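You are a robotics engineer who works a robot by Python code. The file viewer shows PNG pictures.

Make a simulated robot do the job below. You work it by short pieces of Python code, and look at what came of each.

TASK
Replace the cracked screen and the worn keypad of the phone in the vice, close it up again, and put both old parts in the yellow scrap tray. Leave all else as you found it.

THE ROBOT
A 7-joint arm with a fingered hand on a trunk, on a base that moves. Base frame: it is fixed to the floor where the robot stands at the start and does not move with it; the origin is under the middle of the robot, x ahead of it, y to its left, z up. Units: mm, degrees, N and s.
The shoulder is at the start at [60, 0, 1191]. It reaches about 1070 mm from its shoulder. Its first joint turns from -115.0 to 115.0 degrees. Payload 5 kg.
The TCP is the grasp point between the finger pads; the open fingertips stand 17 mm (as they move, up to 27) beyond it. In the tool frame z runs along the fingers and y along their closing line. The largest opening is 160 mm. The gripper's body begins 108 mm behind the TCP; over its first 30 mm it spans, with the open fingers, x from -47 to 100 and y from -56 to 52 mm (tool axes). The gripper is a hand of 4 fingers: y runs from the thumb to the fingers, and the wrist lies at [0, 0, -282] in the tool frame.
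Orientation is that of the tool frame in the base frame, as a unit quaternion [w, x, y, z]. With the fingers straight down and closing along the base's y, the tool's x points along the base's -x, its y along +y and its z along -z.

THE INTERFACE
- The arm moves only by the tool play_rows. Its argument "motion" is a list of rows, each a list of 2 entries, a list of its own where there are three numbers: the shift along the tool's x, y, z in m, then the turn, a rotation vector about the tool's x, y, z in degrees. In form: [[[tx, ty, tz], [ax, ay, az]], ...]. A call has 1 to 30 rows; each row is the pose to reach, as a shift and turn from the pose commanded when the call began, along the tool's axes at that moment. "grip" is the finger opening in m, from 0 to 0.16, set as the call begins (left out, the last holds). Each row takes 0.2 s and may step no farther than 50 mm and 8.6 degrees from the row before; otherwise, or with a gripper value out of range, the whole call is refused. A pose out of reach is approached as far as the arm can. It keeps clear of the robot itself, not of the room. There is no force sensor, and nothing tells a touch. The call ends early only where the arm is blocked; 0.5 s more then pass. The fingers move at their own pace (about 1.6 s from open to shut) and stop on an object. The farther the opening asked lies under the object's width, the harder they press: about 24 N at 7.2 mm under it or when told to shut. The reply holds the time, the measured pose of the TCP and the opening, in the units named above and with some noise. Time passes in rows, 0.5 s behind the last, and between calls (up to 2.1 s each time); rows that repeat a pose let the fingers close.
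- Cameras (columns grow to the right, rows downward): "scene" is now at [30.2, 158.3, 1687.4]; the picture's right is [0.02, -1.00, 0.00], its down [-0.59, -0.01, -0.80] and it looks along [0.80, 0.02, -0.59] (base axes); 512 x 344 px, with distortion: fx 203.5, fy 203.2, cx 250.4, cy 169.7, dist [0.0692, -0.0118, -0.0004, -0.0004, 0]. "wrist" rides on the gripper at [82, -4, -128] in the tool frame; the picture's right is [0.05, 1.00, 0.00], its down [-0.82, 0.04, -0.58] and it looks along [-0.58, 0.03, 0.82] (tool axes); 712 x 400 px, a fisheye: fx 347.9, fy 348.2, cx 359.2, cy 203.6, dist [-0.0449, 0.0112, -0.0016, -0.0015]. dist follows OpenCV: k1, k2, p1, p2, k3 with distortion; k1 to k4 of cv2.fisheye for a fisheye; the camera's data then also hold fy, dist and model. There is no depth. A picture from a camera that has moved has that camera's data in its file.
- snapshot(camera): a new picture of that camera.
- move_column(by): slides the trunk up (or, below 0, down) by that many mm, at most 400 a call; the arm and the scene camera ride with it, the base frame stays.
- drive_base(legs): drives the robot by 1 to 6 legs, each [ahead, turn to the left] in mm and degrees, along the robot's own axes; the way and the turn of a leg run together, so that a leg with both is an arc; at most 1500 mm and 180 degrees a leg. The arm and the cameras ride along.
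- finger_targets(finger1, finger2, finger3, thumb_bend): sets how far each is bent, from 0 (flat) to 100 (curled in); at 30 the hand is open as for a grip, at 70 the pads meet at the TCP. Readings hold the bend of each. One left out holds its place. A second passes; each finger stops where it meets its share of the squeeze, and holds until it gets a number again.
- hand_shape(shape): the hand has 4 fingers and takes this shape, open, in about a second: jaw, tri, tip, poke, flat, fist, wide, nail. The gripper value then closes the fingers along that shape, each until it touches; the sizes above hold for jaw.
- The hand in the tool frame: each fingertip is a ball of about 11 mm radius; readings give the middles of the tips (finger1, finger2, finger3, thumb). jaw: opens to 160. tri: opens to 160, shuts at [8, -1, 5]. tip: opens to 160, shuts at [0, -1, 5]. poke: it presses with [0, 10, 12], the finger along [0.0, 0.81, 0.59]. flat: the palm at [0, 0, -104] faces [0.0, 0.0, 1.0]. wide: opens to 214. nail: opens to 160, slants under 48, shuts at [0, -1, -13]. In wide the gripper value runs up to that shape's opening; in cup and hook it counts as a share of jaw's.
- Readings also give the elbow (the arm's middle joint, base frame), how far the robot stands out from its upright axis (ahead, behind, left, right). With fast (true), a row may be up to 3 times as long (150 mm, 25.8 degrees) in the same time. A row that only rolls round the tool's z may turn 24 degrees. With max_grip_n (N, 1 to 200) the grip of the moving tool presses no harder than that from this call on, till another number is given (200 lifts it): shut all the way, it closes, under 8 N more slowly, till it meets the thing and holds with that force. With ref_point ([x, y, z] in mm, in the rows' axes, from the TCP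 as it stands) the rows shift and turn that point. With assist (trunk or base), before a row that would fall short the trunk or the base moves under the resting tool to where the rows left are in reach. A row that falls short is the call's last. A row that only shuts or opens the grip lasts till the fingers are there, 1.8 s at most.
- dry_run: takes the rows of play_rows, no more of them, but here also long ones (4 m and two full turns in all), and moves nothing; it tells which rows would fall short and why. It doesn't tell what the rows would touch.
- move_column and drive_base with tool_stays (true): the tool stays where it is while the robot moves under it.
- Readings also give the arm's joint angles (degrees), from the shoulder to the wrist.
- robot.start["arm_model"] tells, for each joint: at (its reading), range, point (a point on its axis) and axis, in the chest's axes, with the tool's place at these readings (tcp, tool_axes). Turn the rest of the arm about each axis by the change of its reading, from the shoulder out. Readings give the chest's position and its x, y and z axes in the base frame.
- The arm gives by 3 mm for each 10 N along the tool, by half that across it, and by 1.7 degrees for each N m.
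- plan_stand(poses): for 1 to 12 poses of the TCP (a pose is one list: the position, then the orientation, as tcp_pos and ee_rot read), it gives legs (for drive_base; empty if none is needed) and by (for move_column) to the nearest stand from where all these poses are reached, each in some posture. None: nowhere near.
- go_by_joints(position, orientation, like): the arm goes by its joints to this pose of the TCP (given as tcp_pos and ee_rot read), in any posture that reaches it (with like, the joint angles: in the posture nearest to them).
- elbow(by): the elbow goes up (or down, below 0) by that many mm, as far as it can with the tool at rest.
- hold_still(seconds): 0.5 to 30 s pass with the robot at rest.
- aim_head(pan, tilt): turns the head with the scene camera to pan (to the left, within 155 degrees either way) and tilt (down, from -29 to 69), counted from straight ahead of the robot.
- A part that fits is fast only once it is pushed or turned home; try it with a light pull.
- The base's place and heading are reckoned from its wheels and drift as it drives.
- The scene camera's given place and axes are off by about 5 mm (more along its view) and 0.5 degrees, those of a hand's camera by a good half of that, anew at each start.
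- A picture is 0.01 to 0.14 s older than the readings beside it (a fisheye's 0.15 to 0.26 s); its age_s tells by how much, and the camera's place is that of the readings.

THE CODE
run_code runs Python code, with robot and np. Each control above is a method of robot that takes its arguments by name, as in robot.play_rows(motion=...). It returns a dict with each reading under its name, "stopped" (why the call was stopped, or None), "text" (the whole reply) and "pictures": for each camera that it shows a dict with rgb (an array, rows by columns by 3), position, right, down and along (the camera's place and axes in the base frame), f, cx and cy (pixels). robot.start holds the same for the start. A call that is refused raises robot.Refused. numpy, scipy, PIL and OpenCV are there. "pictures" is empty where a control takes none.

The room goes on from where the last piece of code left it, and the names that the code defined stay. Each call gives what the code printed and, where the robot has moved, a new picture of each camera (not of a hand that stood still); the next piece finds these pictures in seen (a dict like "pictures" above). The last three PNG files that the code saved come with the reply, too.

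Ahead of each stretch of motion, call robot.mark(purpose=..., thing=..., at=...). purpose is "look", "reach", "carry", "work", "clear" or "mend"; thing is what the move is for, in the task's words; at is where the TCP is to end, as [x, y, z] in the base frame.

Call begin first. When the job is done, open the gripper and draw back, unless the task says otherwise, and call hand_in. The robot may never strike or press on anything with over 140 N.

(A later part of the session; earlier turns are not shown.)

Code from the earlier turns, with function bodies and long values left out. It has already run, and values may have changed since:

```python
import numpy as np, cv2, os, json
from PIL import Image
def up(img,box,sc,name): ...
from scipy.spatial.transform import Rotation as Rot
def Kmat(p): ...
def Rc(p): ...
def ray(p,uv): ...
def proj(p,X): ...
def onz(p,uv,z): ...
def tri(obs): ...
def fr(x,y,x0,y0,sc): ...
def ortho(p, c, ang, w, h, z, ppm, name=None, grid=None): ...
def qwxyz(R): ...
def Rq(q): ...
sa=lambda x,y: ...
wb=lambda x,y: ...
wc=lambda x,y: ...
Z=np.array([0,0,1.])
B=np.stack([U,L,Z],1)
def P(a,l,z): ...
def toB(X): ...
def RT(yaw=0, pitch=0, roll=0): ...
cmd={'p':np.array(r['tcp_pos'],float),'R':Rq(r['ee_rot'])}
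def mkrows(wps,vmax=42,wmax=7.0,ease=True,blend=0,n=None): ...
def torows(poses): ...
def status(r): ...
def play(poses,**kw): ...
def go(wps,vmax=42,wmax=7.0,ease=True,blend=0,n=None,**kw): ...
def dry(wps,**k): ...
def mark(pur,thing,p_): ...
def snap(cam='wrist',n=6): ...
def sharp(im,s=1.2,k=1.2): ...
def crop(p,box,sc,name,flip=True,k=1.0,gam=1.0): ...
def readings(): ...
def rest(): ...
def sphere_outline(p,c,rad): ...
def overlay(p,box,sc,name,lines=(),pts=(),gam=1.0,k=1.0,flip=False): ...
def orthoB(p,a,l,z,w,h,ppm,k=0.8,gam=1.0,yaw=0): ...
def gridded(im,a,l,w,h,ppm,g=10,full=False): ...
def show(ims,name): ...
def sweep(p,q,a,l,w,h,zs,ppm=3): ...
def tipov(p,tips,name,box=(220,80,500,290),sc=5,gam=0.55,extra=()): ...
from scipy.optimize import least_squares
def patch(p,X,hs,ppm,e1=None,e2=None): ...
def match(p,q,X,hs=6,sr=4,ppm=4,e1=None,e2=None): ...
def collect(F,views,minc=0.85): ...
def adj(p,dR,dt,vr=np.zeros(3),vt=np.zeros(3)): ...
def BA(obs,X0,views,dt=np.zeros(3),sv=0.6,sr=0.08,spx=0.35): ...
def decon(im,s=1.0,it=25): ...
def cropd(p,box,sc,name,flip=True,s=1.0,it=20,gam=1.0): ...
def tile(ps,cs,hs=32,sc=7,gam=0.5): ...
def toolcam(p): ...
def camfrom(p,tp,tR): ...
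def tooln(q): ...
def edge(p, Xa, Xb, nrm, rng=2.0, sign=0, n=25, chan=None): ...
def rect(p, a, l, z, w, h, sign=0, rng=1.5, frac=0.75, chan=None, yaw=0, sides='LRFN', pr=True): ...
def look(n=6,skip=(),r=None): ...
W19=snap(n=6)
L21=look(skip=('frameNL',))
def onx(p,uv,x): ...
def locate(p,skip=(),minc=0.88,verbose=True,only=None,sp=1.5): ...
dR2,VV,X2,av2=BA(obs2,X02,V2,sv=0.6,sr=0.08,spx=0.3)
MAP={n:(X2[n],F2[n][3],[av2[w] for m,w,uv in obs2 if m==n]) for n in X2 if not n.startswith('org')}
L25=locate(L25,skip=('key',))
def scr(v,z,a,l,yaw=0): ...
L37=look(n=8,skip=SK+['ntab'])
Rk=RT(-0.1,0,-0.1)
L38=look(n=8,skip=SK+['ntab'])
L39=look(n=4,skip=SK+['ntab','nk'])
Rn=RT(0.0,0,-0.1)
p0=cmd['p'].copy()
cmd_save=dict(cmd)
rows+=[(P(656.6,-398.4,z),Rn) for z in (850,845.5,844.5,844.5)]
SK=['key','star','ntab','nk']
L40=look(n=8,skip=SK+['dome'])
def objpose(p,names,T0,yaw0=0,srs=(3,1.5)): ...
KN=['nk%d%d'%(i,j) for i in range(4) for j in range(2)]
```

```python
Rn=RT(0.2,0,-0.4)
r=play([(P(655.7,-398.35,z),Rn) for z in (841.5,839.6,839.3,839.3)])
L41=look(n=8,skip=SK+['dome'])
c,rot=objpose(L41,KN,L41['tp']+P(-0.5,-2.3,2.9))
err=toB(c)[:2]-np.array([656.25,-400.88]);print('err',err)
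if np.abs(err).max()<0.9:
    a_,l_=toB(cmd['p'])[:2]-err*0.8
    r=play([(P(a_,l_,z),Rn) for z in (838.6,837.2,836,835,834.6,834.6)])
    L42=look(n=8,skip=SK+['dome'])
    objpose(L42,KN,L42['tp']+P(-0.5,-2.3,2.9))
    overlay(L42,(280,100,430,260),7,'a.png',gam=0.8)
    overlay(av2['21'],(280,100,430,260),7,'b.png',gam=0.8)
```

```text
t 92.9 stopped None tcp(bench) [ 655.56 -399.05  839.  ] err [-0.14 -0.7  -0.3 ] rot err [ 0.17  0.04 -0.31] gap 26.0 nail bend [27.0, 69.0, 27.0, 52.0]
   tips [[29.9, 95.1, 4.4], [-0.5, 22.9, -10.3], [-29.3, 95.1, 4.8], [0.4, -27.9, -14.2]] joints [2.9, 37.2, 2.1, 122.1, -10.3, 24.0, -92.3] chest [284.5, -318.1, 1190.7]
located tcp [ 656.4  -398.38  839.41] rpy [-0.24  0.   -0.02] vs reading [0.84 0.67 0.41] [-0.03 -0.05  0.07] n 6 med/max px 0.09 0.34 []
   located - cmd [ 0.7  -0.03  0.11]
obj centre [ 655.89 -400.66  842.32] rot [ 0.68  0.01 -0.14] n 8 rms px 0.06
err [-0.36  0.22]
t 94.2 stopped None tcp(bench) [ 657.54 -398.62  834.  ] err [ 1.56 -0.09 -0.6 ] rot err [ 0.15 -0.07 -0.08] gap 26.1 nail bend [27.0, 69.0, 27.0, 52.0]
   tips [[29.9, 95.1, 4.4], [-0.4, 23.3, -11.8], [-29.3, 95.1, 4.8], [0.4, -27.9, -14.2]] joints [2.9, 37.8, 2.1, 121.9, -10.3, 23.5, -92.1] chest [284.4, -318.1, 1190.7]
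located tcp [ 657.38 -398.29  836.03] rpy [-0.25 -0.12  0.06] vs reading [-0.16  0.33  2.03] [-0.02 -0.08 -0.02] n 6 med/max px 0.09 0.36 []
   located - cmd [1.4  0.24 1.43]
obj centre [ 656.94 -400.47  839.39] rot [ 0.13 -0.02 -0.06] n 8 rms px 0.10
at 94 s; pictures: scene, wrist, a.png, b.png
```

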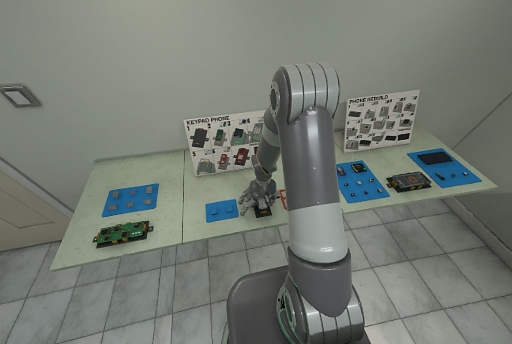

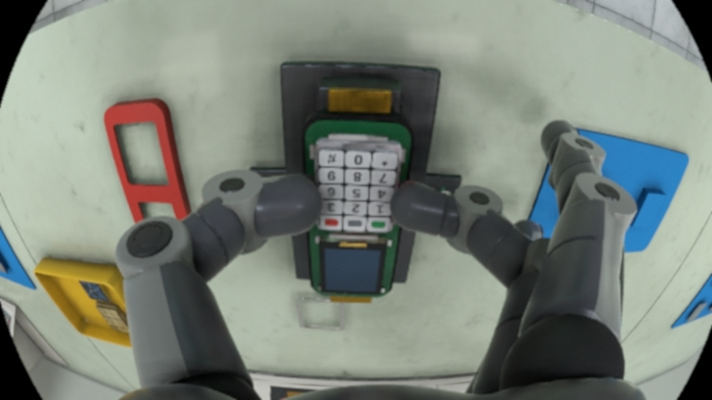

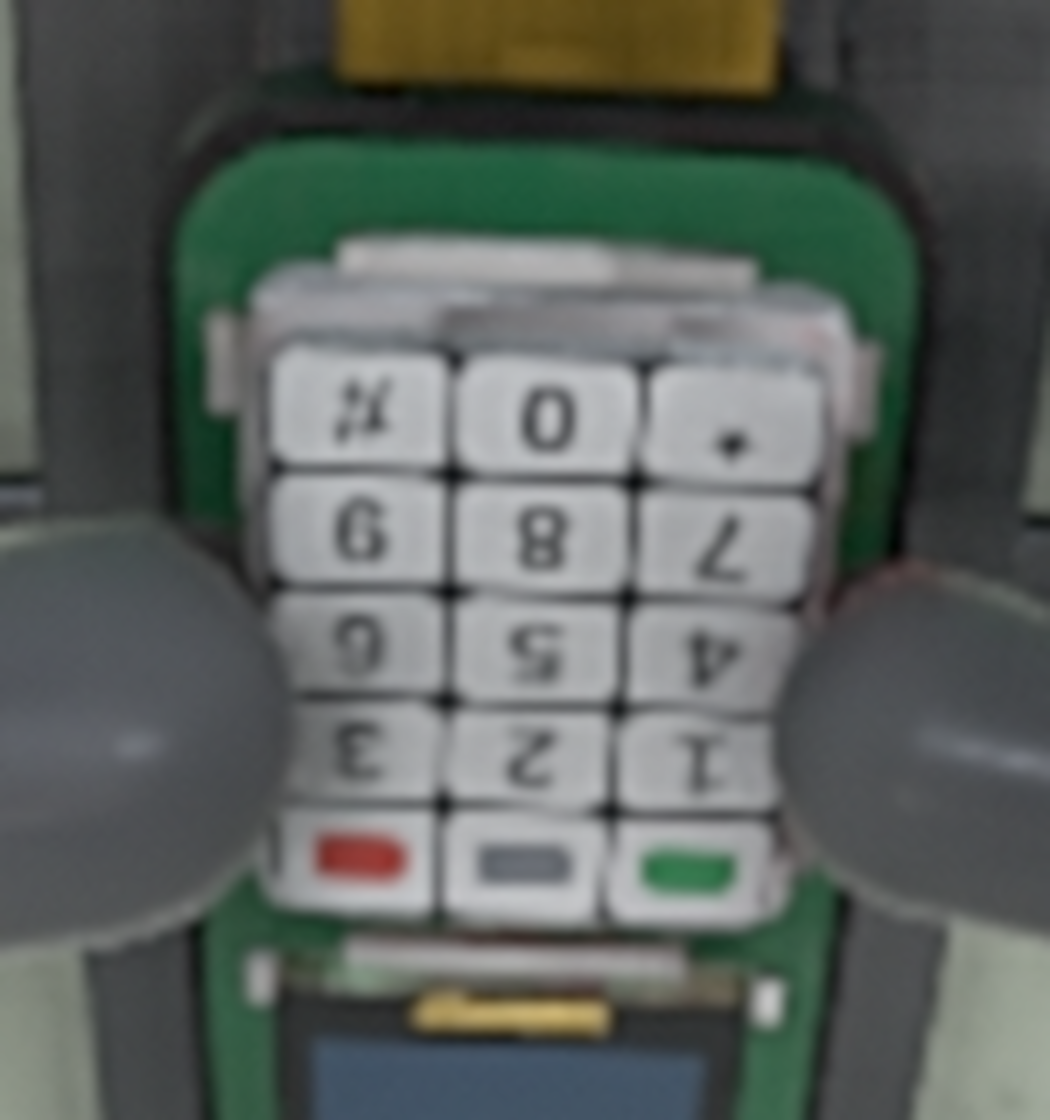

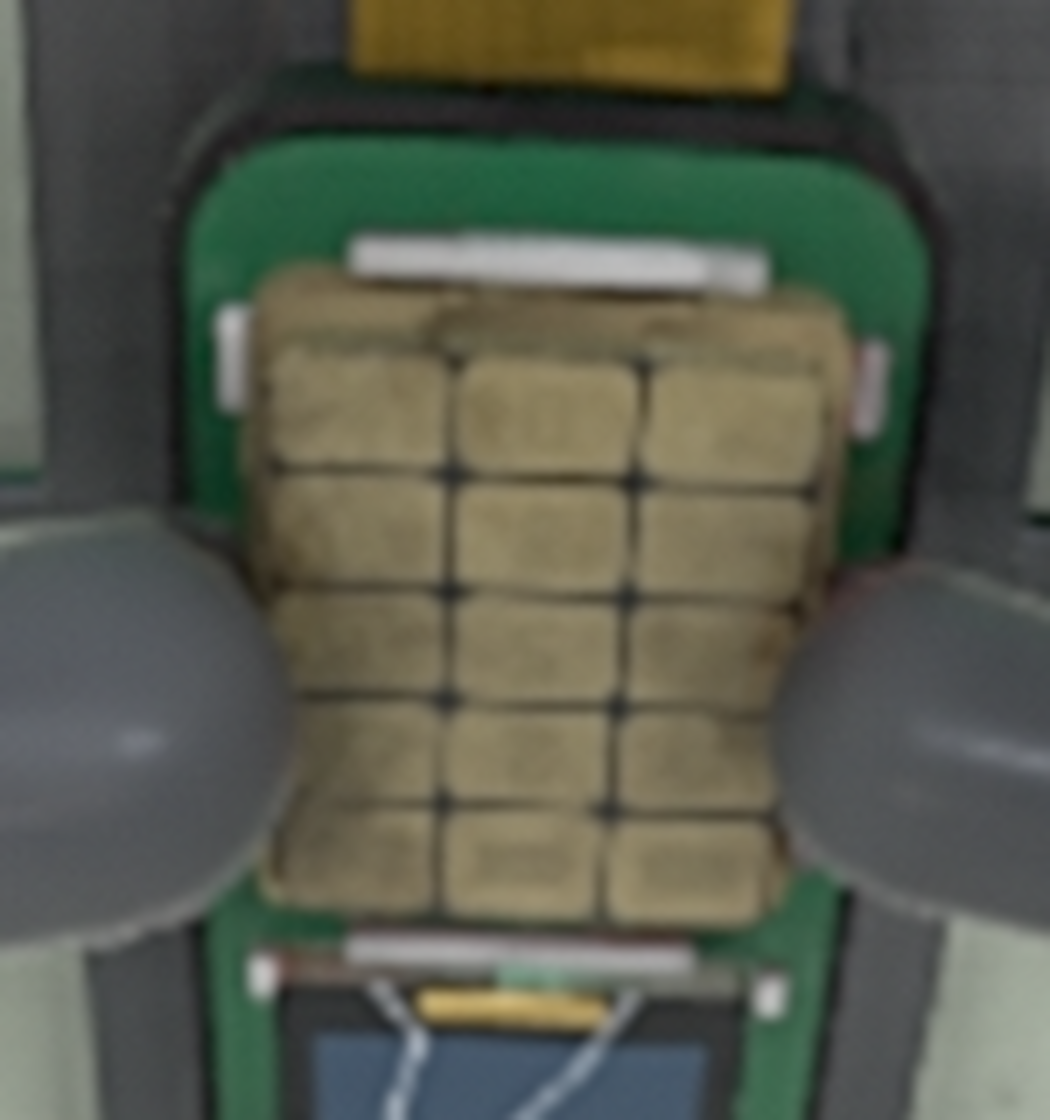

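```python
loc={'pR':((629,-418,832.3),4),'pL':((629,-383.5,832.3),4),'jL':((615,-389,826.8),4),'jR':((615,-412.5,826.8),4),'vR':((610,-437,804),4),'vL':((610,-363,804),4),'fjR':((746,-412,826.8),3),'fjL':((746,-389.5,826.8),3),
 'pFR':((730,-418,832.3),3.5),'pFL':((730,-384,832.3),3.5),'tR':((672,-459,802),4),'tL':((672,-340,802),4),'vfR':((756,-437,804),4),'vfL':((756,-361,804),4)}
for n,(c,hs) in loc.items(): MAP['loc'+n]=(P(*c),hs,[av2[k] for k in ('21','22','26','27','11','13','5','6','15')][:])
# keep only views in which the feature lies inside the picture and is not hidden by the cover
for n in loc:
    X_,hs,refs=MAP['loc'+n]
    ks=['21','22','26','27','11','13','15']+([] if n[0]=='p' or n[:2]=='fj' else ['5','6'])
    if n in('tR','tL'): ks=['22','26','27','11','13','15']
    if n[:2] in('vf',): ks=['21','22','11','13']
    MAP['loc'+n]=(X_,hs,[av2[k] for k in ks if 14<proj(av2[k],X_)[1]<385])
for Lk in (L40,L41,L42):
    q=locate(Lk,SK+['dome']);objpose(q,KN,q['tp']+P(-0.5,-2.3,2.9))
q=locate(L21 if 'tR0' in L21 else {**L21,'tR0':Rq(L21['rd']['ee_rot'])},SK+['dome'])
```

```text
located tcp [ 657.7  -398.57  845.03] rpy [-0.22  0.    0.02] vs reading [-0.71  0.58  0.53] [ 0.01 -0.04  0.03] n 22 med/max px 0.26 1.50 ['locjR']
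obj centre [ 657.18 -400.85  847.96] rot [ 0.7   0.02 -0.11] n 8 rms px 0.06
located tcp [ 656.36 -398.35  839.34] rpy [-0.25 -0.07 -0.03] vs reading [0.79 0.71 0.34] [-0.04 -0.12  0.06] n 19 med/max px 0.18 1.85 ['locjR', 'locfjR', 'loctL']
obj centre [ 655.84 -400.62  842.26] rot [ 0.68 -0.06 -0.16] n 8 rms px 0.06
located tcp [ 657.4  -398.28  836.03] rpy [-0.25 -0.11  0.05] vs reading [-0.14  0.34  2.03] [-0.03 -0.07 -0.03] n 19 med/max px 0.16 2.42 ['locjR', 'locfjR', 'loctL']
obj centre [ 656.96 -400.46  839.39] rot [ 0.13 -0.   -0.07] n 8 rms px 0.10
located tcp [ 657.35 -398.77  836.7 ] rpy [ 0.04 -0.1   0.44] vs reading [-0.23 -0.24  0.1 ] [-0.07 -0.08  0.07] n 22 med/max px 0.05 1.80 ['loctL']
at 94 s; pictures: none, as the robot has not moved
```

```python
def grid(v,z,a0=656.2,l0=-400.9,pr=True):
    ppm=20;im=orthoB(v,a0,l0,z,30,40,ppm,0).mean(2);H,W=im.shape
    aa=a0+(H/2-.5-np.arange(H))/ppm;ll=l0-(np.arange(W)-W/2+.5)/ppm
    def dip(prof,co,c):
        m=np.abs(co-c)<1.6;k=np.where(m)[0][prof[m].argmin()];m=np.abs(co-co[k])<1.1
        w=np.maximum(min(prof[m][0],prof[m][-1])-prof[m],0);return (w*co[m]).sum()/w.sum()
    rows_=[];cols=[]
    for c in (-12.1,-4.1,4.1,12.1):
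        rows_.append([dip(im[:,np.abs(ll-l0-d)<1.5].mean(1),aa,a0+c) for d in (8.5,0,-8.5)])
    for c in (5.5,-5.5):
        cols.append([dip(im[np.abs(aa-a0-d)<2].mean(0),ll,l0+c) for d in (-16,-8,0,8,16)])
    rows_=np.array(rows_);cols=np.array(cols)
    yaw=np.degrees(np.polyfit([-16,-8,0,8,16],cols.mean(0),1)[0])
    if pr: print('z',z,'a %.2f l %.2f yaw %.2f'%(rows_.mean(),cols.mean(),yaw),'rows',rows_.mean(1),'cols',cols.mean(1))
    return rows_.mean(),cols.mean(),yaw
L42=locate(L42,SK+['dome'])
for k in ('21','13','11','6'): grid(av2[k],839.5)
grid(L42,839.5);grid(L42,839.0)
grid(L38,815.4,679.3,-247.4)
```

```text
located tcp [ 657.4  -398.28  836.03] rpy [-0.25 -0.11  0.05] vs reading [-0.14  0.34  2.03] [-0.03 -0.07 -0.03] n 19 med/max px 0.16 2.42 ['locjR', 'locfjR', 'loctL']
z 839.5 a 657.51 l -401.29 yaw -0.04 rows [645.5  653.49 661.44 669.62] cols [-395.83 -406.75]
z 839.5 a 657.48 l -401.11 yaw 0.25 rows [645.39 653.44 661.5  669.58] cols [-395.66 -406.56]
z 839.5 a 657.50 l -401.20 yaw -0.16 rows [645.43 653.46 661.47 669.63] cols [-395.8  -406.61]
z 839.5 a 657.50 l -401.18 yaw 0.05 rows [645.41 653.46 661.53 669.62] cols [-395.77 -406.59]
z 839.5 a 656.67 l -400.71 yaw -0.09 rows [645.12 651.91 661.11 668.54] cols [-395.28 -406.15]
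z 839.0 a 657.00 l -400.70 yaw -0.07 rows [645.41 652.22 661.46 668.91] cols [-395.25 -406.15]
code67:7: RuntimeWarning: invalid value encountered in scalar divide
  w=np.maximum(min(prof[m][0],prof[m][-1])-prof[m],0);return (w*co[m]).sum()/w.sum()
z 815.4 a nan l -247.73 yaw -0.11 rows [667.46    nan 683.64 691.75] cols [-242.36 -253.1 ]
at 94 s; pictures: none, as the robot has not moved
```

```python
a_,l_=toB(cmd['p'])[:2]
mark('work','new keypad',P(657.4,-398.8,836.3))
r=play([(P(a_+0.1,l_-0.3,836.0),Rn),(P(a_+0.2,l_-0.65,836.0),Rn),(P(a_+0.2,l_-0.65,835.6),Rn),(P(a_+0.2,l_-0.65,835.6),Rn)])
L43=look(n=8,skip=SK+['dome']);a43,l43,_=grid(L43,839.3)
if abs(l43+401.2)<0.3:
    mark('clear','new keypad',P(657,-399,860))
    r=play([(P(a_+0.2,l_-0.65,z),Rn) for z in (836,836.3)],grip=0.044)
    L44=look(n=8,skip=SK+['dome']);grid(L44,839.5)
    overlay(L44,(280,100,430,310),5,'a.png',gam=0.8)
```

```text
t 95.1 stopped None tcp(bench) [ 657.35 -399.4   834.1 ] err [ 1.17 -0.23 -1.5 ] rot err [ 0.15 -0.07 -0.08] gap 25.7 nail bend [27.0, 69.0, 27.0, 53.0]
   tips [[29.9, 95.1, 4.4], [-1.0, 24.1, -10.5], [-29.3, 95.1, 4.8], [0.4, -27.9, -14.2]] joints [3.1, 37.8, 2.2, 121.9, -10.4, 23.6, -92.2] chest [284.5, -317.9, 1190.6]
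located tcp [ 657.29 -398.82  835.87] rpy [-0.22 -0.05  0.06] vs reading [-0.07  0.59  1.77] [-0.03 -0.02 -0.04] n 19 med/max px 0.20 2.62 ['locjR', 'locfjR', 'loctL']
   located - cmd [1.1  0.36 0.27]
z 839.3 a 656.81 l -401.19 yaw 0.00 rows [644.52 652.35 660.47 669.89] cols [-395.75 -406.63]
t 96.5 stopped None tcp(bench) [ 657.21 -399.78  834.3 ] err [ 1.03 -0.6  -2.  ] rot err [ 0.29  0.02 -0.31] gap 46.0 nail bend [2.0, 63.0, 3.0, 47.0]
   tips [[29.5, 122.9, -13.1], [0.4, 31.8, -10.5], [-29.4, 122.9, -13.0], [0.0, -34.6, -13.6]] joints [3.1, 37.7, 2.1, 121.9, -10.4, 23.6, -92.2] chest [284.5, -318.1, 1190.7]
located tcp [ 657.23 -399.44  835.77] rpy [-0.24 -0.08 -0.05] vs reading [0.02 0.33 1.47] [-0.11 -0.09 -0.  ] n 21 med/max px 0.26 1.99 ['mfl', 'locfjR']
   located - cmd [ 1.05 -0.27 -0.53]
z 839.5 a 656.96 l -401.25 yaw 0.04 rows [644.21 653.22 661.24 669.19] cols [-395.82 -406.69]
at 97 s; pictures: scene, wrist, a.png
```

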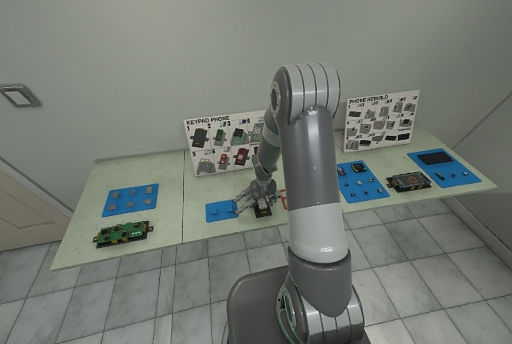

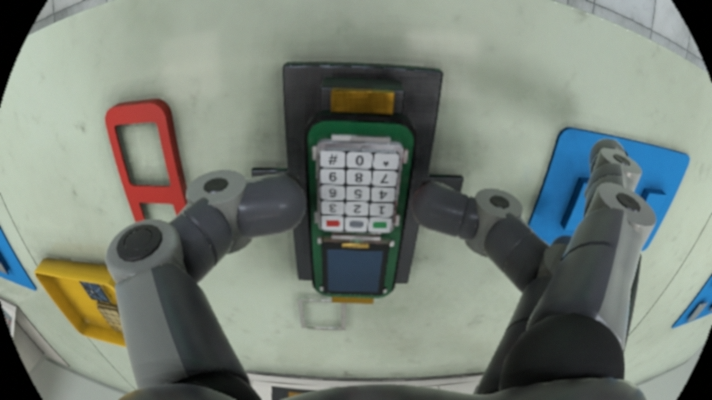

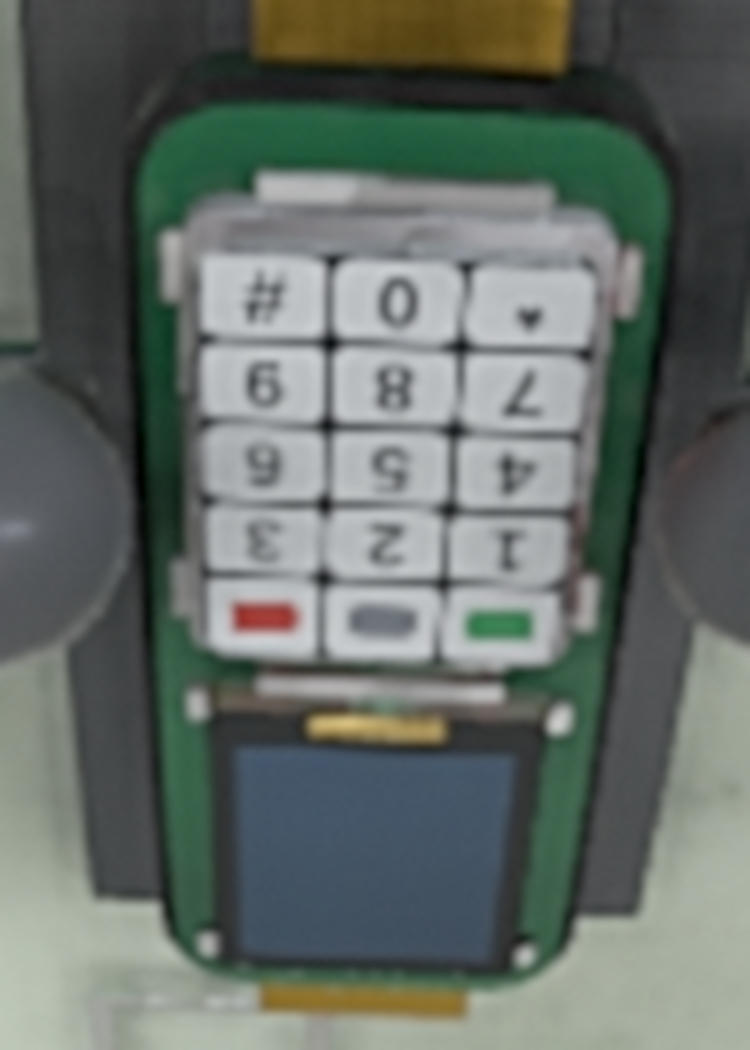

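```python
L19=locate(W19,SK+['dome','rib'])
def stretch(im):
    g=im.mean(2);lo,hi=np.percentile(g,1),np.percentile(g,99.5);return np.clip((im-lo)/(hi-lo)*220+20,0,255)
ims=[gridded(stretch(orthoB(v,797,-421,801,64,64,7.5,k=1.2)),797,-421,64,64,7.5,10) for v in (L19,av2['29'],L25,L37,av2['30'],L44)]
Image.fromarray(np.vstack([np.hstack(ims[:3]),np.hstack(ims[3:])])).save('a.png')
```

```text
located tcp [ 794.07 -421.88  806.11] rpy [7.48 0.14 0.89] vs reading [-3.84 -2.38  2.11] [ 0.01 -0.02  0.19] n 2 med/max px 0.22 0.30 []
at 97 s; pictures: a.png
```

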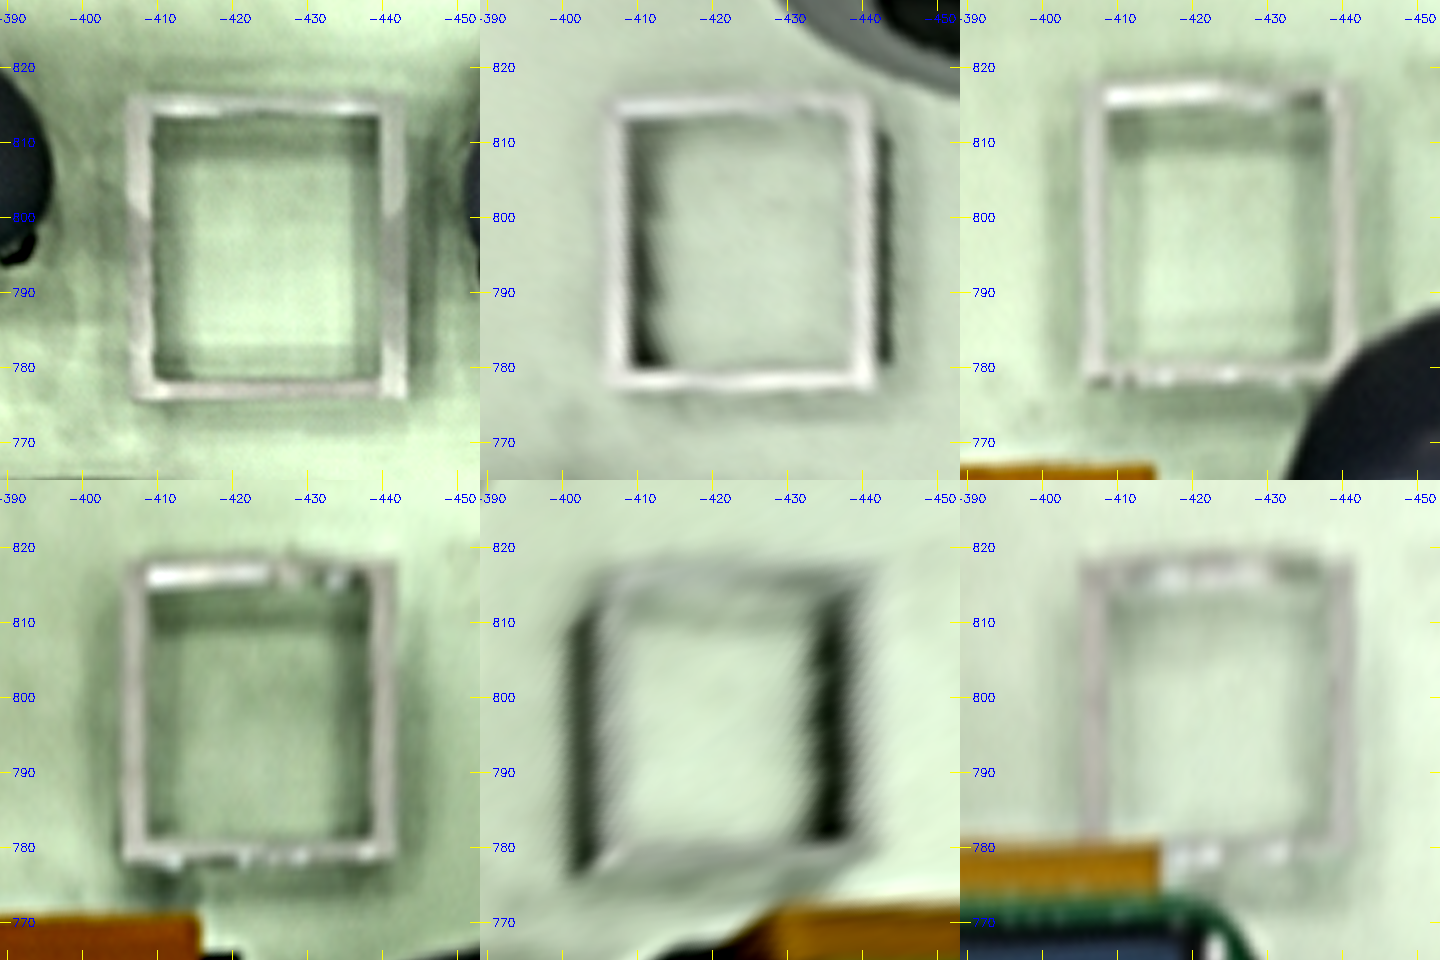

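```python
mark('reach','frame of the screen',P(797.4,-421.5,800))
Rf=RT(0.3,0,0)
rows=mkrows([(P(658,-399.3,858),Rn),(P(690,-404,866),Rf),(P(785,-420,860),Rf),(P(796.6,-421.4,835),Rf)],vmax=36,blend=0.45)
rows=rows[:-1]+[(P(796.6,-421.4,z),Rf) for z in (824,813,805.5,801.5,800.2,800.0,800.0)]
r=play(rows)
L45=look(n=8,skip=SK+['dome','rib'])
overlay(L45,(250,100,470,260),6,'a.png',gam=0.9)
show([gridded(stretch(orthoB(L45,797,-421,801.3,80,64,10,k=1.2)),797,-421,80,64,10,5)],'b.png')
```

```text
t 99.2 stopped None tcp(bench) [ 796.96 -421.49  799.3 ] err [ 0.36 -0.09 -0.7 ] rot err [0.02 0.11 0.07] gap 42.9 nail bend [3.0, 63.0, 2.0, 47.0]
   tips [[29.2, 122.5, -12.4], [-0.3, 32.0, -11.8], [-29.3, 123.9, -15.6], [0.0, -34.6, -13.6]] joints [5.1, 53.6, 2.2, 93.2, -13.0, 38.7, -100.6] chest [284.6, -318.0, 1190.8]
located tcp [ 797.38 -421.7   799.9 ] rpy [0.1  0.16 0.31] vs reading [ 0.42 -0.21  0.6 ] [ 0. -0. -0.] n 1 med/max px 0.02 0.02 []
   located - cmd [ 0.78 -0.3  -0.1 ]
at 99 s; pictures: scene, wrist, a.png, b.png
```

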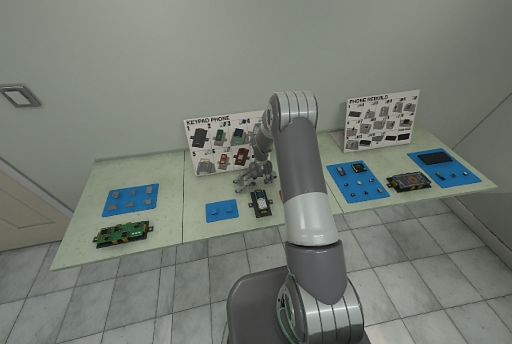

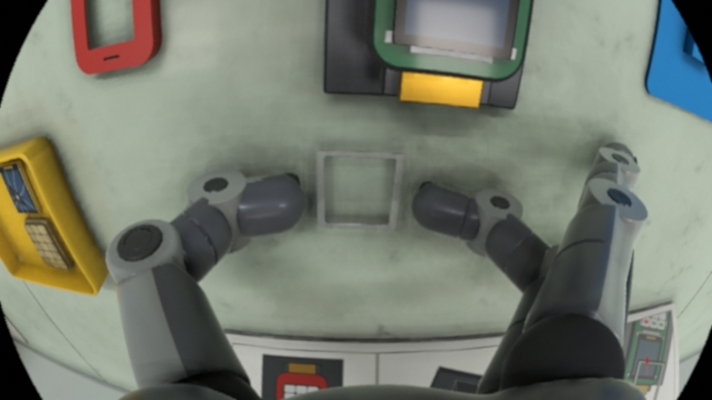

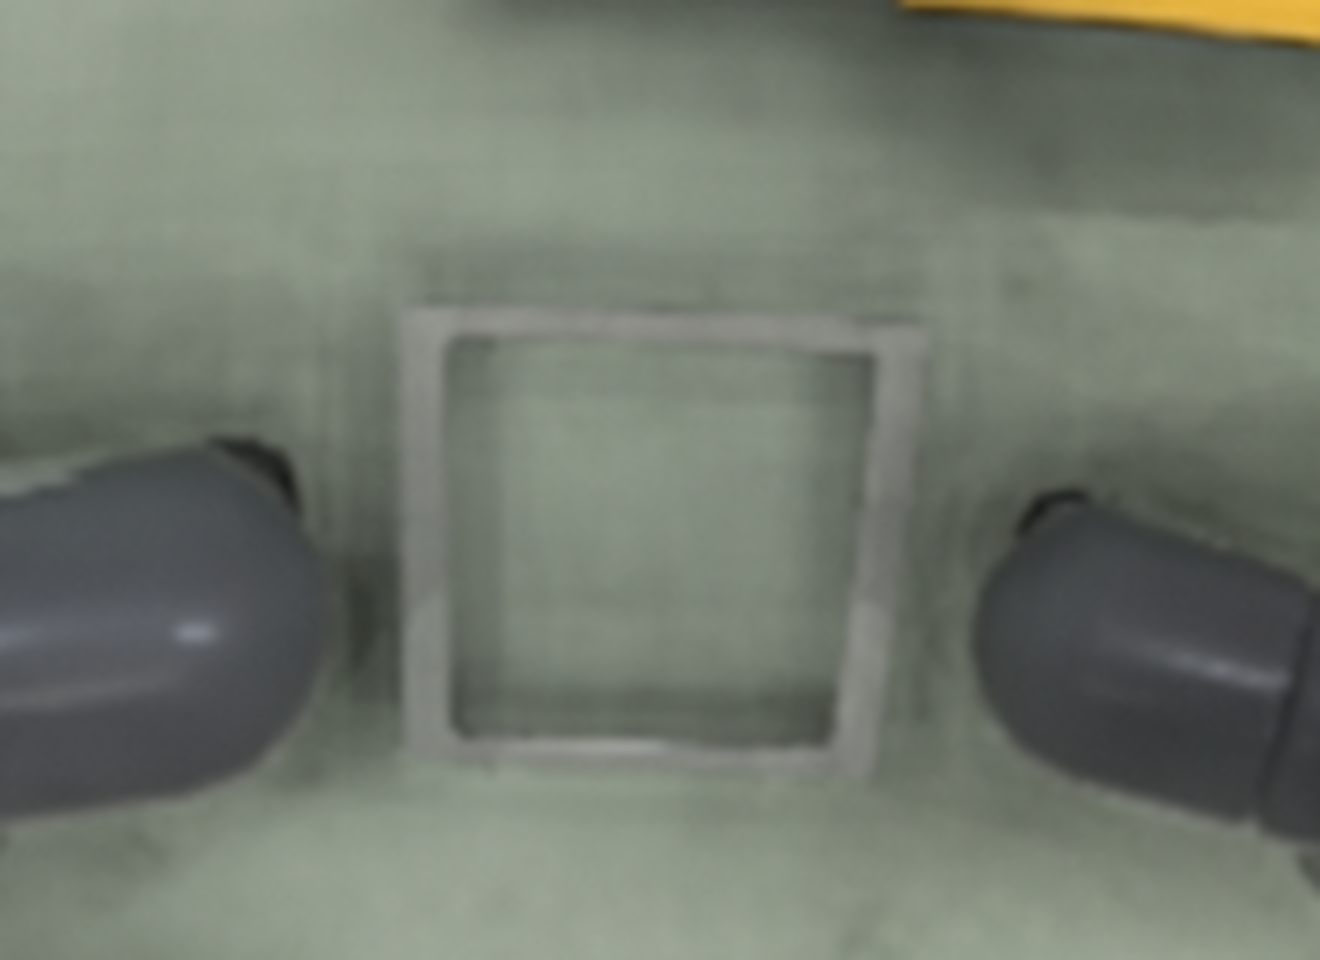

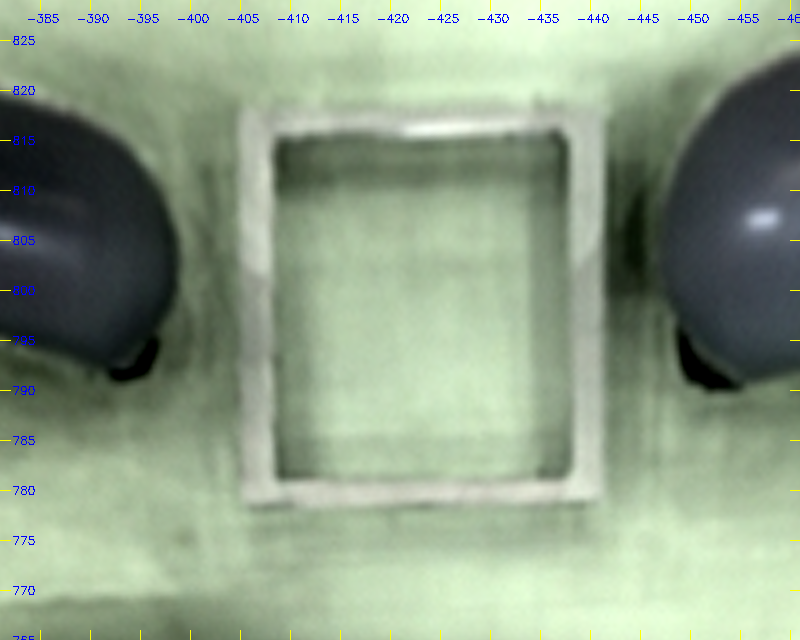

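```python
r=play([(cmd['p'],cmd['R'])]*2,grip=0.0,max_grip_n=8)
W46=snap(n=6);W46['rd']=r
overlay(W46,(250,100,470,260),6,'a.png',gam=0.9)
```

```text
t 100.9 stopped None tcp(bench) [ 797.29 -420.33  802.5 ] err [0.69 1.07 2.5 ] rot err [ 0.68 -0.12  0.18] gap 28.0 nail bend [10.0, 69.0, 11.0, 52.0]
   tips [[29.8, 113.6, -6.6], [-0.1, 24.5, -11.8], [-30.0, 113.4, -6.5], [-0.3, -27.8, -14.3]] joints [5.6, 53.4, 2.7, 93.3, -12.7, 38.8, -101.1] chest [284.2, -318.1, 1190.9]
at 101 s; pictures: scene, wrist, a.png
```

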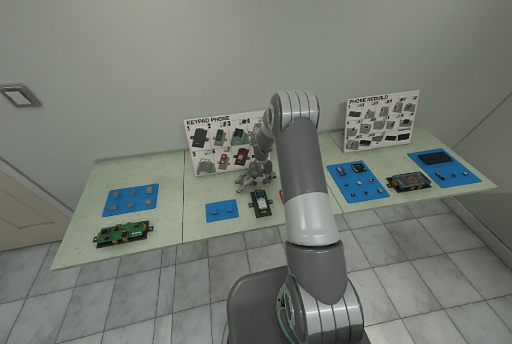

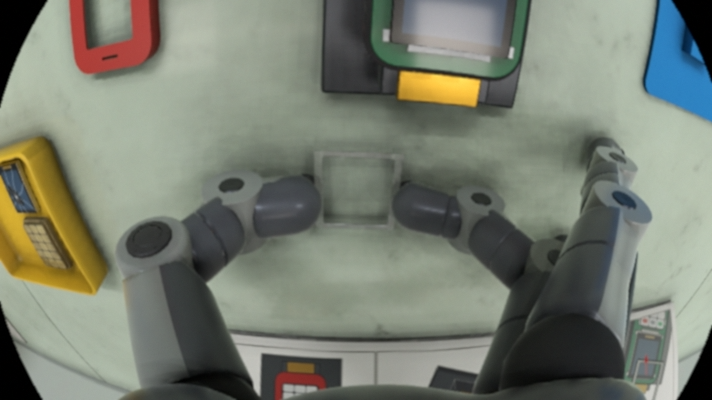

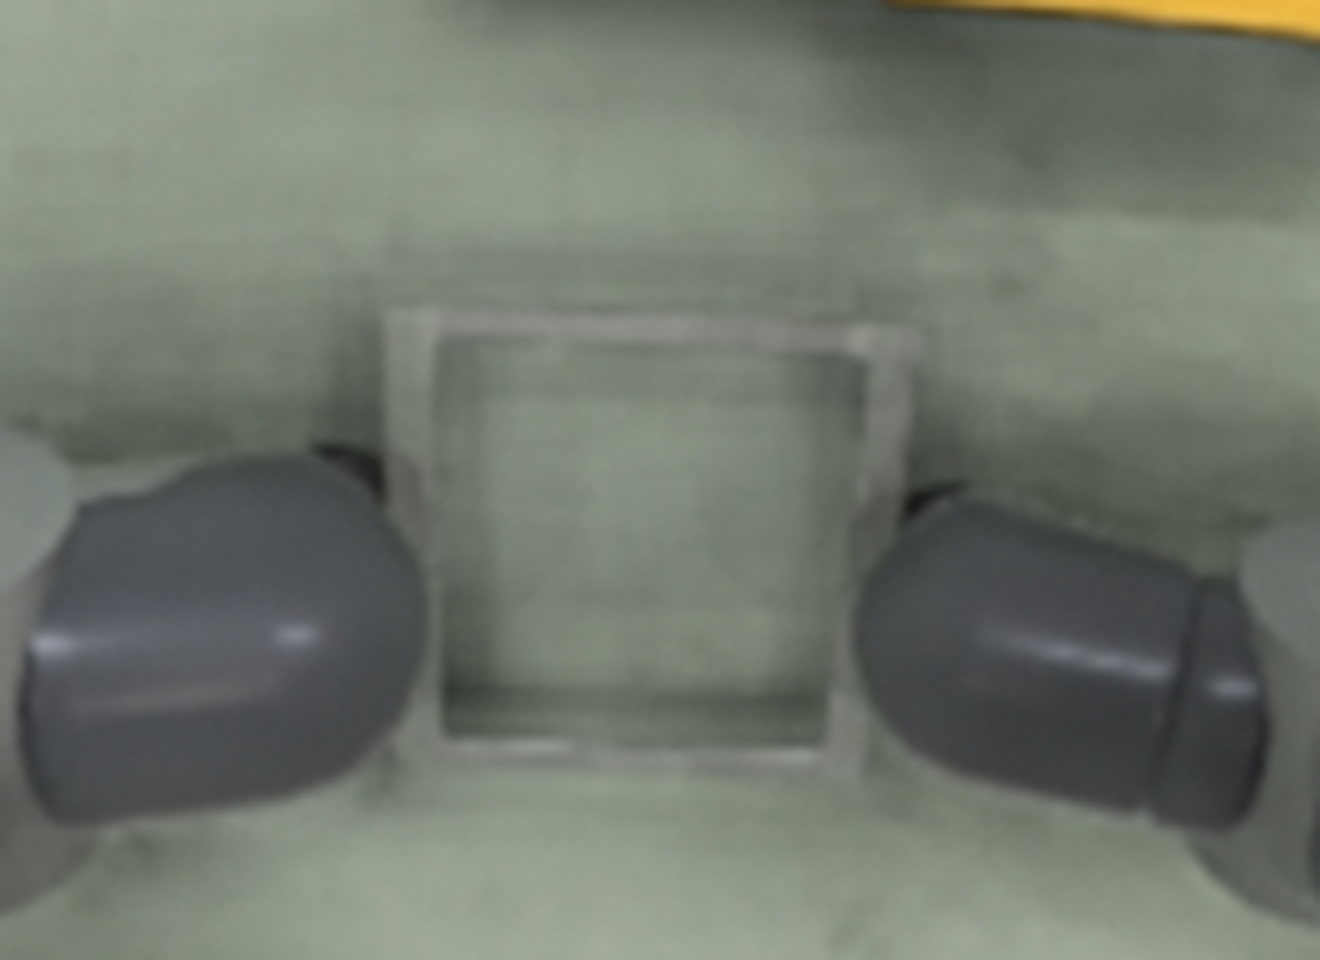

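```python
mark('carry','frame of the screen',P(707.5,-399,836))
p0=cmd['p'].copy();Rn=RT(0.0,0,0)
rows=[(p0+Z*d,Rf) for d in (5,13,22)]
cmd_save=dict(cmd);cmd['p']=rows[-1][0]
rows+=mkrows([(P(792,-420,860),Rf),(P(725,-402,866),Rn),(P(706.8,-398.8,858),Rn)],vmax=28,blend=0.5,ease=False)
cmd.update(cmd_save)
rows+=[(P(706.8,-398.8,z),Rn) for z in (851,846.5,845.2,845,845)]
r=play(rows)
SK2=SK+['dome','locjR','locfj','locpF']
L47=look(n=10,skip=SK2)
overlay(L47,(280,100,430,250),7,'a.png',gam=0.8)
overlay(av2['15'],(280,100,430,250),7,'b.png',gam=0.8)
```

```text
t 103.7 stopped None tcp(bench) [ 708.02 -398.38  845.4 ] err [1.22 0.42 0.4 ] rot err [0.17 0.32 0.01] gap 27.8 nail bend [26.0, 69.0, 27.0, 52.0]
   tips [[30.3, 95.7, 4.0], [-0.1, 24.5, -11.8], [-30.4, 94.3, 5.0], [-0.3, -27.8, -14.3]] joints [2.6, 40.4, 1.6, 112.7, -9.9, 31.5, -96.6] chest [284.5, -318.1, 1190.5]
located tcp [ 707.61 -398.34  844.93] rpy [ 0.18  0.28 -0.09] vs reading [-0.41  0.05 -0.47] [-0.01 -0.01 -0.03] n 10 med/max px 0.10 0.19 []
   located - cmd [ 0.81  0.46 -0.07]
at 104 s; pictures: scene, wrist, a.png, b.png
```

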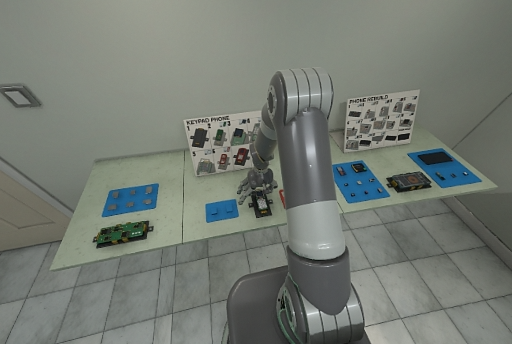

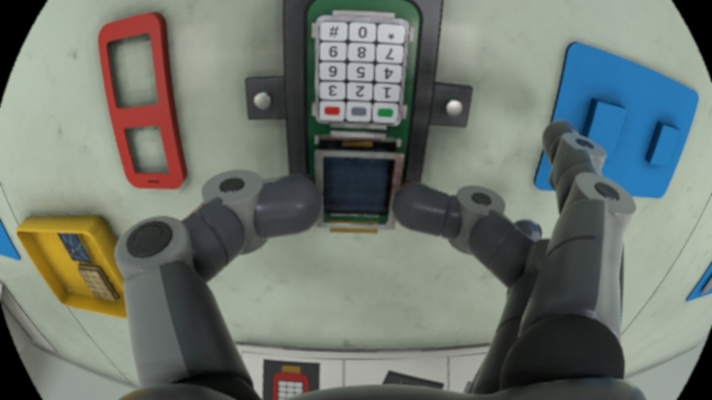

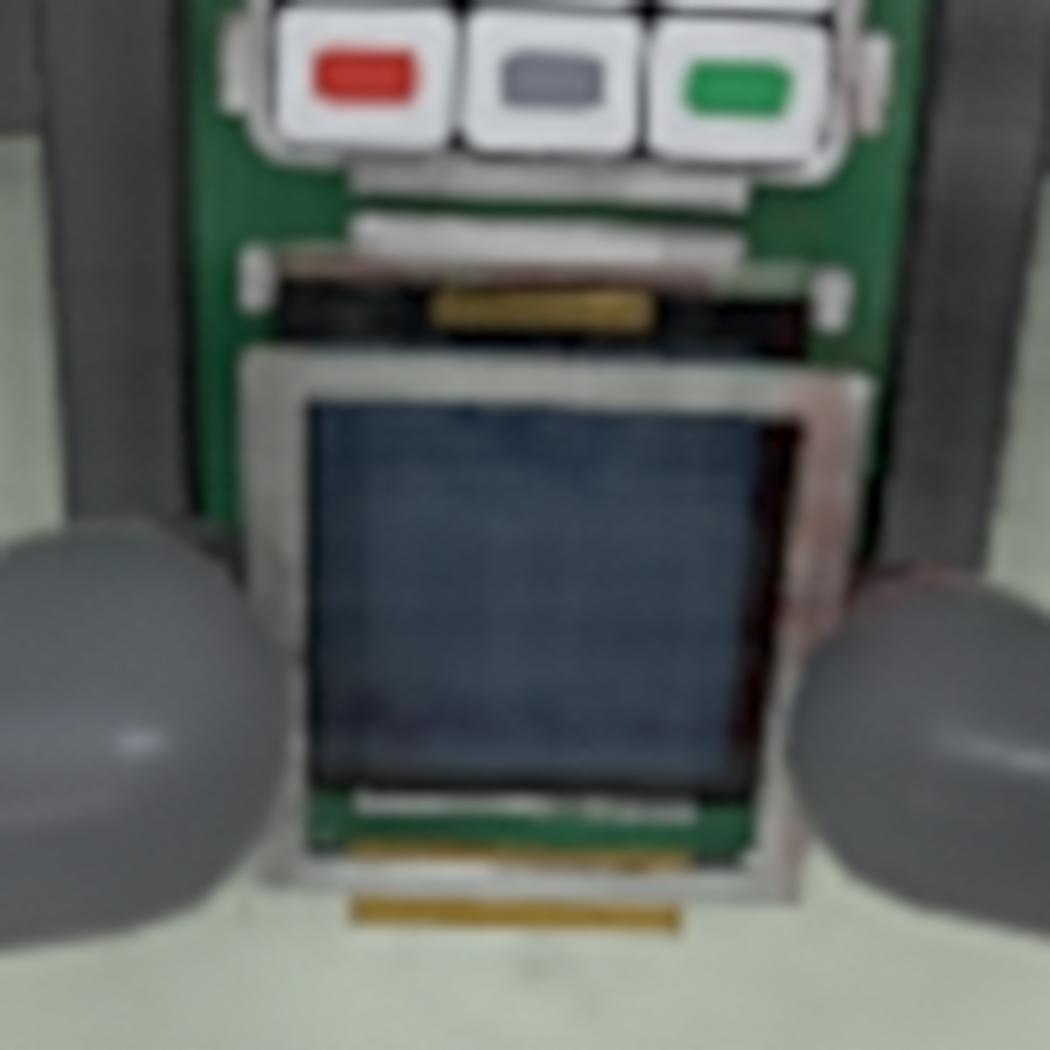

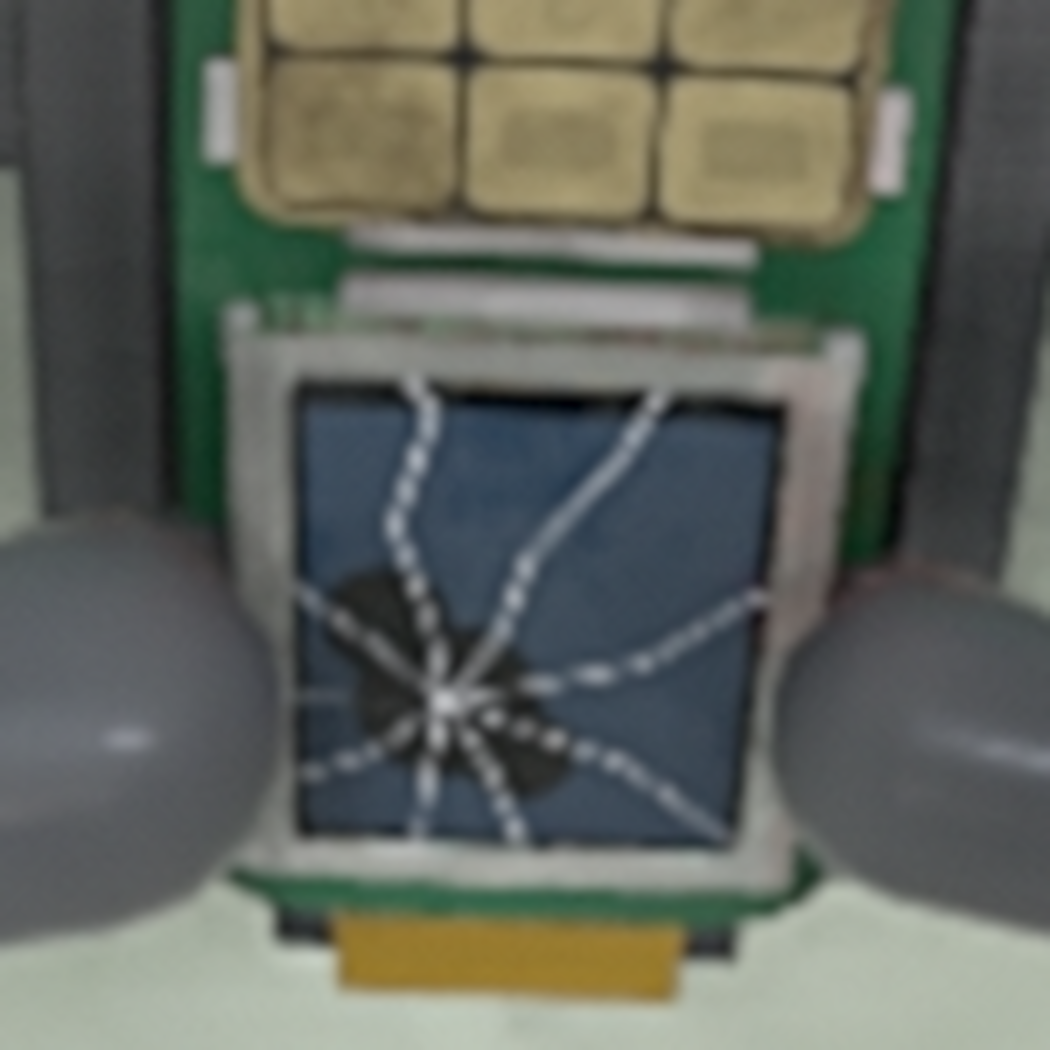

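```python
def fitedges(p,segs,C0,rot0=(0,0,0),rngs=(1.5,0.8),tilt=3.0,pr=True,chan=(1,0,0),zprior=None):
    # segs: (A(2), B(2), normal(2), sign, dz) in object (a,l) coords
    x=np.r_[C0,rot0].astype(float)
    def T(x,pts): return (x[:3]+np.atleast_2d(pts)@Rot.from_rotvec(np.radians(x[3:])).as_matrix().T)@B.T
    for rng in rngs:
        ms=[]
        for A_,B_,n_,sg,dz in segs:
            A3=np.r_[A_,dz];B3=np.r_[B_,dz];n3=np.r_[n_,0.]
            Aw,Bw=T(x,[A3,B3]);nw=T(x,[A3+n3])[0]-Aw
            e0,e1=edge(p,Aw,Bw,nw,rng,sg,chan=chan);wt=min(1,np.linalg.norm(B3-A3)/20)
            if np.linalg.norm(B3-A3)<9: e0=e1=(e0+e1)/2
            for Pw,P3 in((Aw+e0*nw,A3),(Bw+e1*nw,B3)):
                d=Pw-p['position'];ms.append((d/np.linalg.norm(d),P3,n3,wt**.5))
        def f(x):
            R_=B@Rot.from_rotvec(np.radians(x[3:])).as_matrix();c=R_.T@(p['position']-B@x[:3]);o=[]
            for d,P3,n3,wt in ms:
                dd=R_.T@d;X_=c+dd*(P3[2]-c[2])/dd[2];o.append(np.dot(X_-P3,n3)/0.1*wt)
            return np.r_[o,x[3:5]/tilt,[] if zprior is None else [(x[2]-zprior)/0.05]]
        sol=least_squares(f,x,loss='soft_l1');x=sol.x
    if pr: print('centre',x[:3],'rot',x[3:],'res',np.round(sol.fun[:len(ms)]*0.1,2))
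    return x
wi,hi,wo,ho=29.6/2,34.3/2,36.7/2,39.9/2
FSEG=[((-15,wi),(15,wi),(0,1),1,0),((-15,-wi),(15,-wi),(0,-1),1,0),((-hi,-12),(-hi,12),(-1,0),1,0),((hi,-12),(hi,12),(1,0),1,0),
      ((-13,wo),(-6,wo),(0,1),-1,0),((-13,-wo),(-6,-wo),(0,-1),-1,0),((-ho,8),(-ho,15),(-1,0),-1,0),((-ho,-8),(-ho,-15),(-1,0),-1,0)]
for k in ('15','13','11','12'): fitedges(av2[k],FSEG,(708,-401,837.3),tilt=0.3)
for z in (836.7,837.3):
    for k in ('15','13'): fitedges(av2[k],FSEG,(708,-401,z),tilt=0.3,zprior=z)
print('now');xf=fitedges(L47,FSEG,toB(L47['tp'])+[1,-1.8,1.2]);fitedges(L47,FSEG,toB(L47['tp'])+[1,-1.8,1.2],tilt=0.3)
print(toB(av2['15']['tp']))
```

```text
centre [ 707.95 -401.04  837.02] rot [-0.12  0.23  0.21] res [ 0.   -0.05 -0.05 -0.01 -0.06  0.06  0.01 -0.05  0.08  0.08  0.1   0.1
 -0.05 -0.05  0.01  0.01]
centre [ 707.79 -401.07  837.57] rot [-0.31  0.09  0.16] res [-0.   -0.03 -0.09  0.05 -0.05  0.07  0.1  -0.31  0.05  0.05  0.04  0.04
 -0.06 -0.06  0.02  0.02]
centre [ 707.97 -401.03  837.1 ] rot [-0.22  0.16  0.29] res [ 0.03 -0.03 -0.03  0.04  0.01  0.    0.06 -0.31  0.04  0.04  0.03  0.03
 -0.01 -0.01 -0.03 -0.03]
centre [ 707.78 -401.06  837.4 ] rot [-0.16  0.05  0.29] res [-0.03 -0.03 -0.07  0.01 -0.    0.05  0.14 -0.27  0.06  0.06  0.05  0.05
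 -0.14 -0.14  0.04  0.04]
centre [ 708.15 -401.05  836.71] rot [-0.15  0.09  0.17] res [ 0.05 -0.05 -0.01 -0.   -0.06  0.08  0.03 -0.04  0.11  0.11  0.13  0.13
 -0.04 -0.04  0.02  0.02]
centre [ 708.18 -401.03  836.71] rot [-0.28  0.01  0.19] res [ 0.08  0.01 -0.01  0.15 -0.04  0.08  0.22 -0.15  0.11  0.11  0.1   0.1
 -0.05 -0.05  0.03  0.03]
centre [ 707.78 -401.05  837.29] rot [-0.11  0.38  0.23] res [-0.03 -0.08 -0.09 -0.03 -0.06  0.05 -0.01 -0.06  0.06  0.06  0.07  0.07
 -0.06 -0.06  0.01  0.01]
centre [ 707.91 -401.05  837.3 ] rot [-0.32  0.05  0.16] res [ 0.02 -0.01 -0.07  0.08 -0.05  0.07  0.13 -0.26  0.07  0.07  0.06  0.06
 -0.06 -0.06  0.03  0.02]
now
centre [ 708.16 -400.23  846.38] rot [-3.14  2.07 -0.49] res [-0.25  0.01 -0.03 -0.    0.02 -0.41  0.13 -0.35  0.08  0.09  0.02  0.02
 -0.03 -0.03  0.14  0.14]
centre [ 708.84 -400.34  845.6 ] rot [-0.38  0.45 -0.17] res [-0.02 -0.03 -0.08  0.08 -0.22 -0.17  0.02 -0.61  0.15  0.16  0.05  0.05
  0.1   0.11  0.01  0.01]
[ 707.45 -398.18  836.79]
at 104 s; pictures: none, as the robot has not moved
```

```python
Rn=RT(0.5,0,0.3)
r=play([(P(706.3,-399.6,z),Rn) for z in (842,840,839.5,839.5,839.5)])
L48=look(n=10,skip=SK2)
C=toB(L48['tp'])+[1,-1.9,1.1]
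fitedges(L48,FSEG,C);xf=fitedges(L48,FSEG,C,tilt=0.3);fitedges(L48,FSEG,C,tilt=0.3,zprior=C[2])
overlay(L48,(280,100,430,250),7,'a.png',gam=0.8)
```

```text
t 104.9 stopped None tcp(bench) [ 706.91 -398.5   839.  ] err [ 0.61  1.1  -0.5 ] rot err [-0.23 -0.25 -0.02] gap 27.8 nail bend [26.0, 69.0, 27.0, 52.0]
   tips [[30.3, 95.7, 4.0], [-0.1, 24.5, -11.8], [-30.4, 94.3, 5.0], [-0.3, -27.8, -14.3]] joints [2.7, 40.8, 1.6, 113.1, -9.9, 30.0, -96.5] chest [284.5, -318.1, 1190.5]
located tcp [ 707.01 -399.57  839.83] rpy [ 0.09 -0.22  0.43] vs reading [ 0.1  -1.07  0.83] [ 0.07  0.01 -0.04] n 9 med/max px 0.13 0.32 []
   located - cmd [0.71 0.03 0.33]
centre [ 708.25 -401.52  840.95] rot [-1.17 -0.82  0.1 ] res [-0.04 -0.06 -0.06 -0.04 -0.08 -0.05 -0.02  0.02  0.06  0.05  0.05  0.06
  0.07  0.13  0.07  0.  ]
centre [ 708.   -401.55  841.35] rot [-0.26 -0.4   0.39] res [-0.05 -0.17 -0.19 -0.01 -0.1   0.01  0.06  0.01  0.04  0.03  0.    0.
  0.12  0.15  0.04  0.02]
centre [ 708.25 -401.54  840.94] rot [-0.32 -0.62  0.31] res [-0.01 -0.11 -0.12  0.01 -0.1   0.02  0.08  0.02  0.07  0.06  0.05  0.04
  0.13  0.15  0.04  0.02]
at 105 s; pictures: scene, wrist, a.png
```

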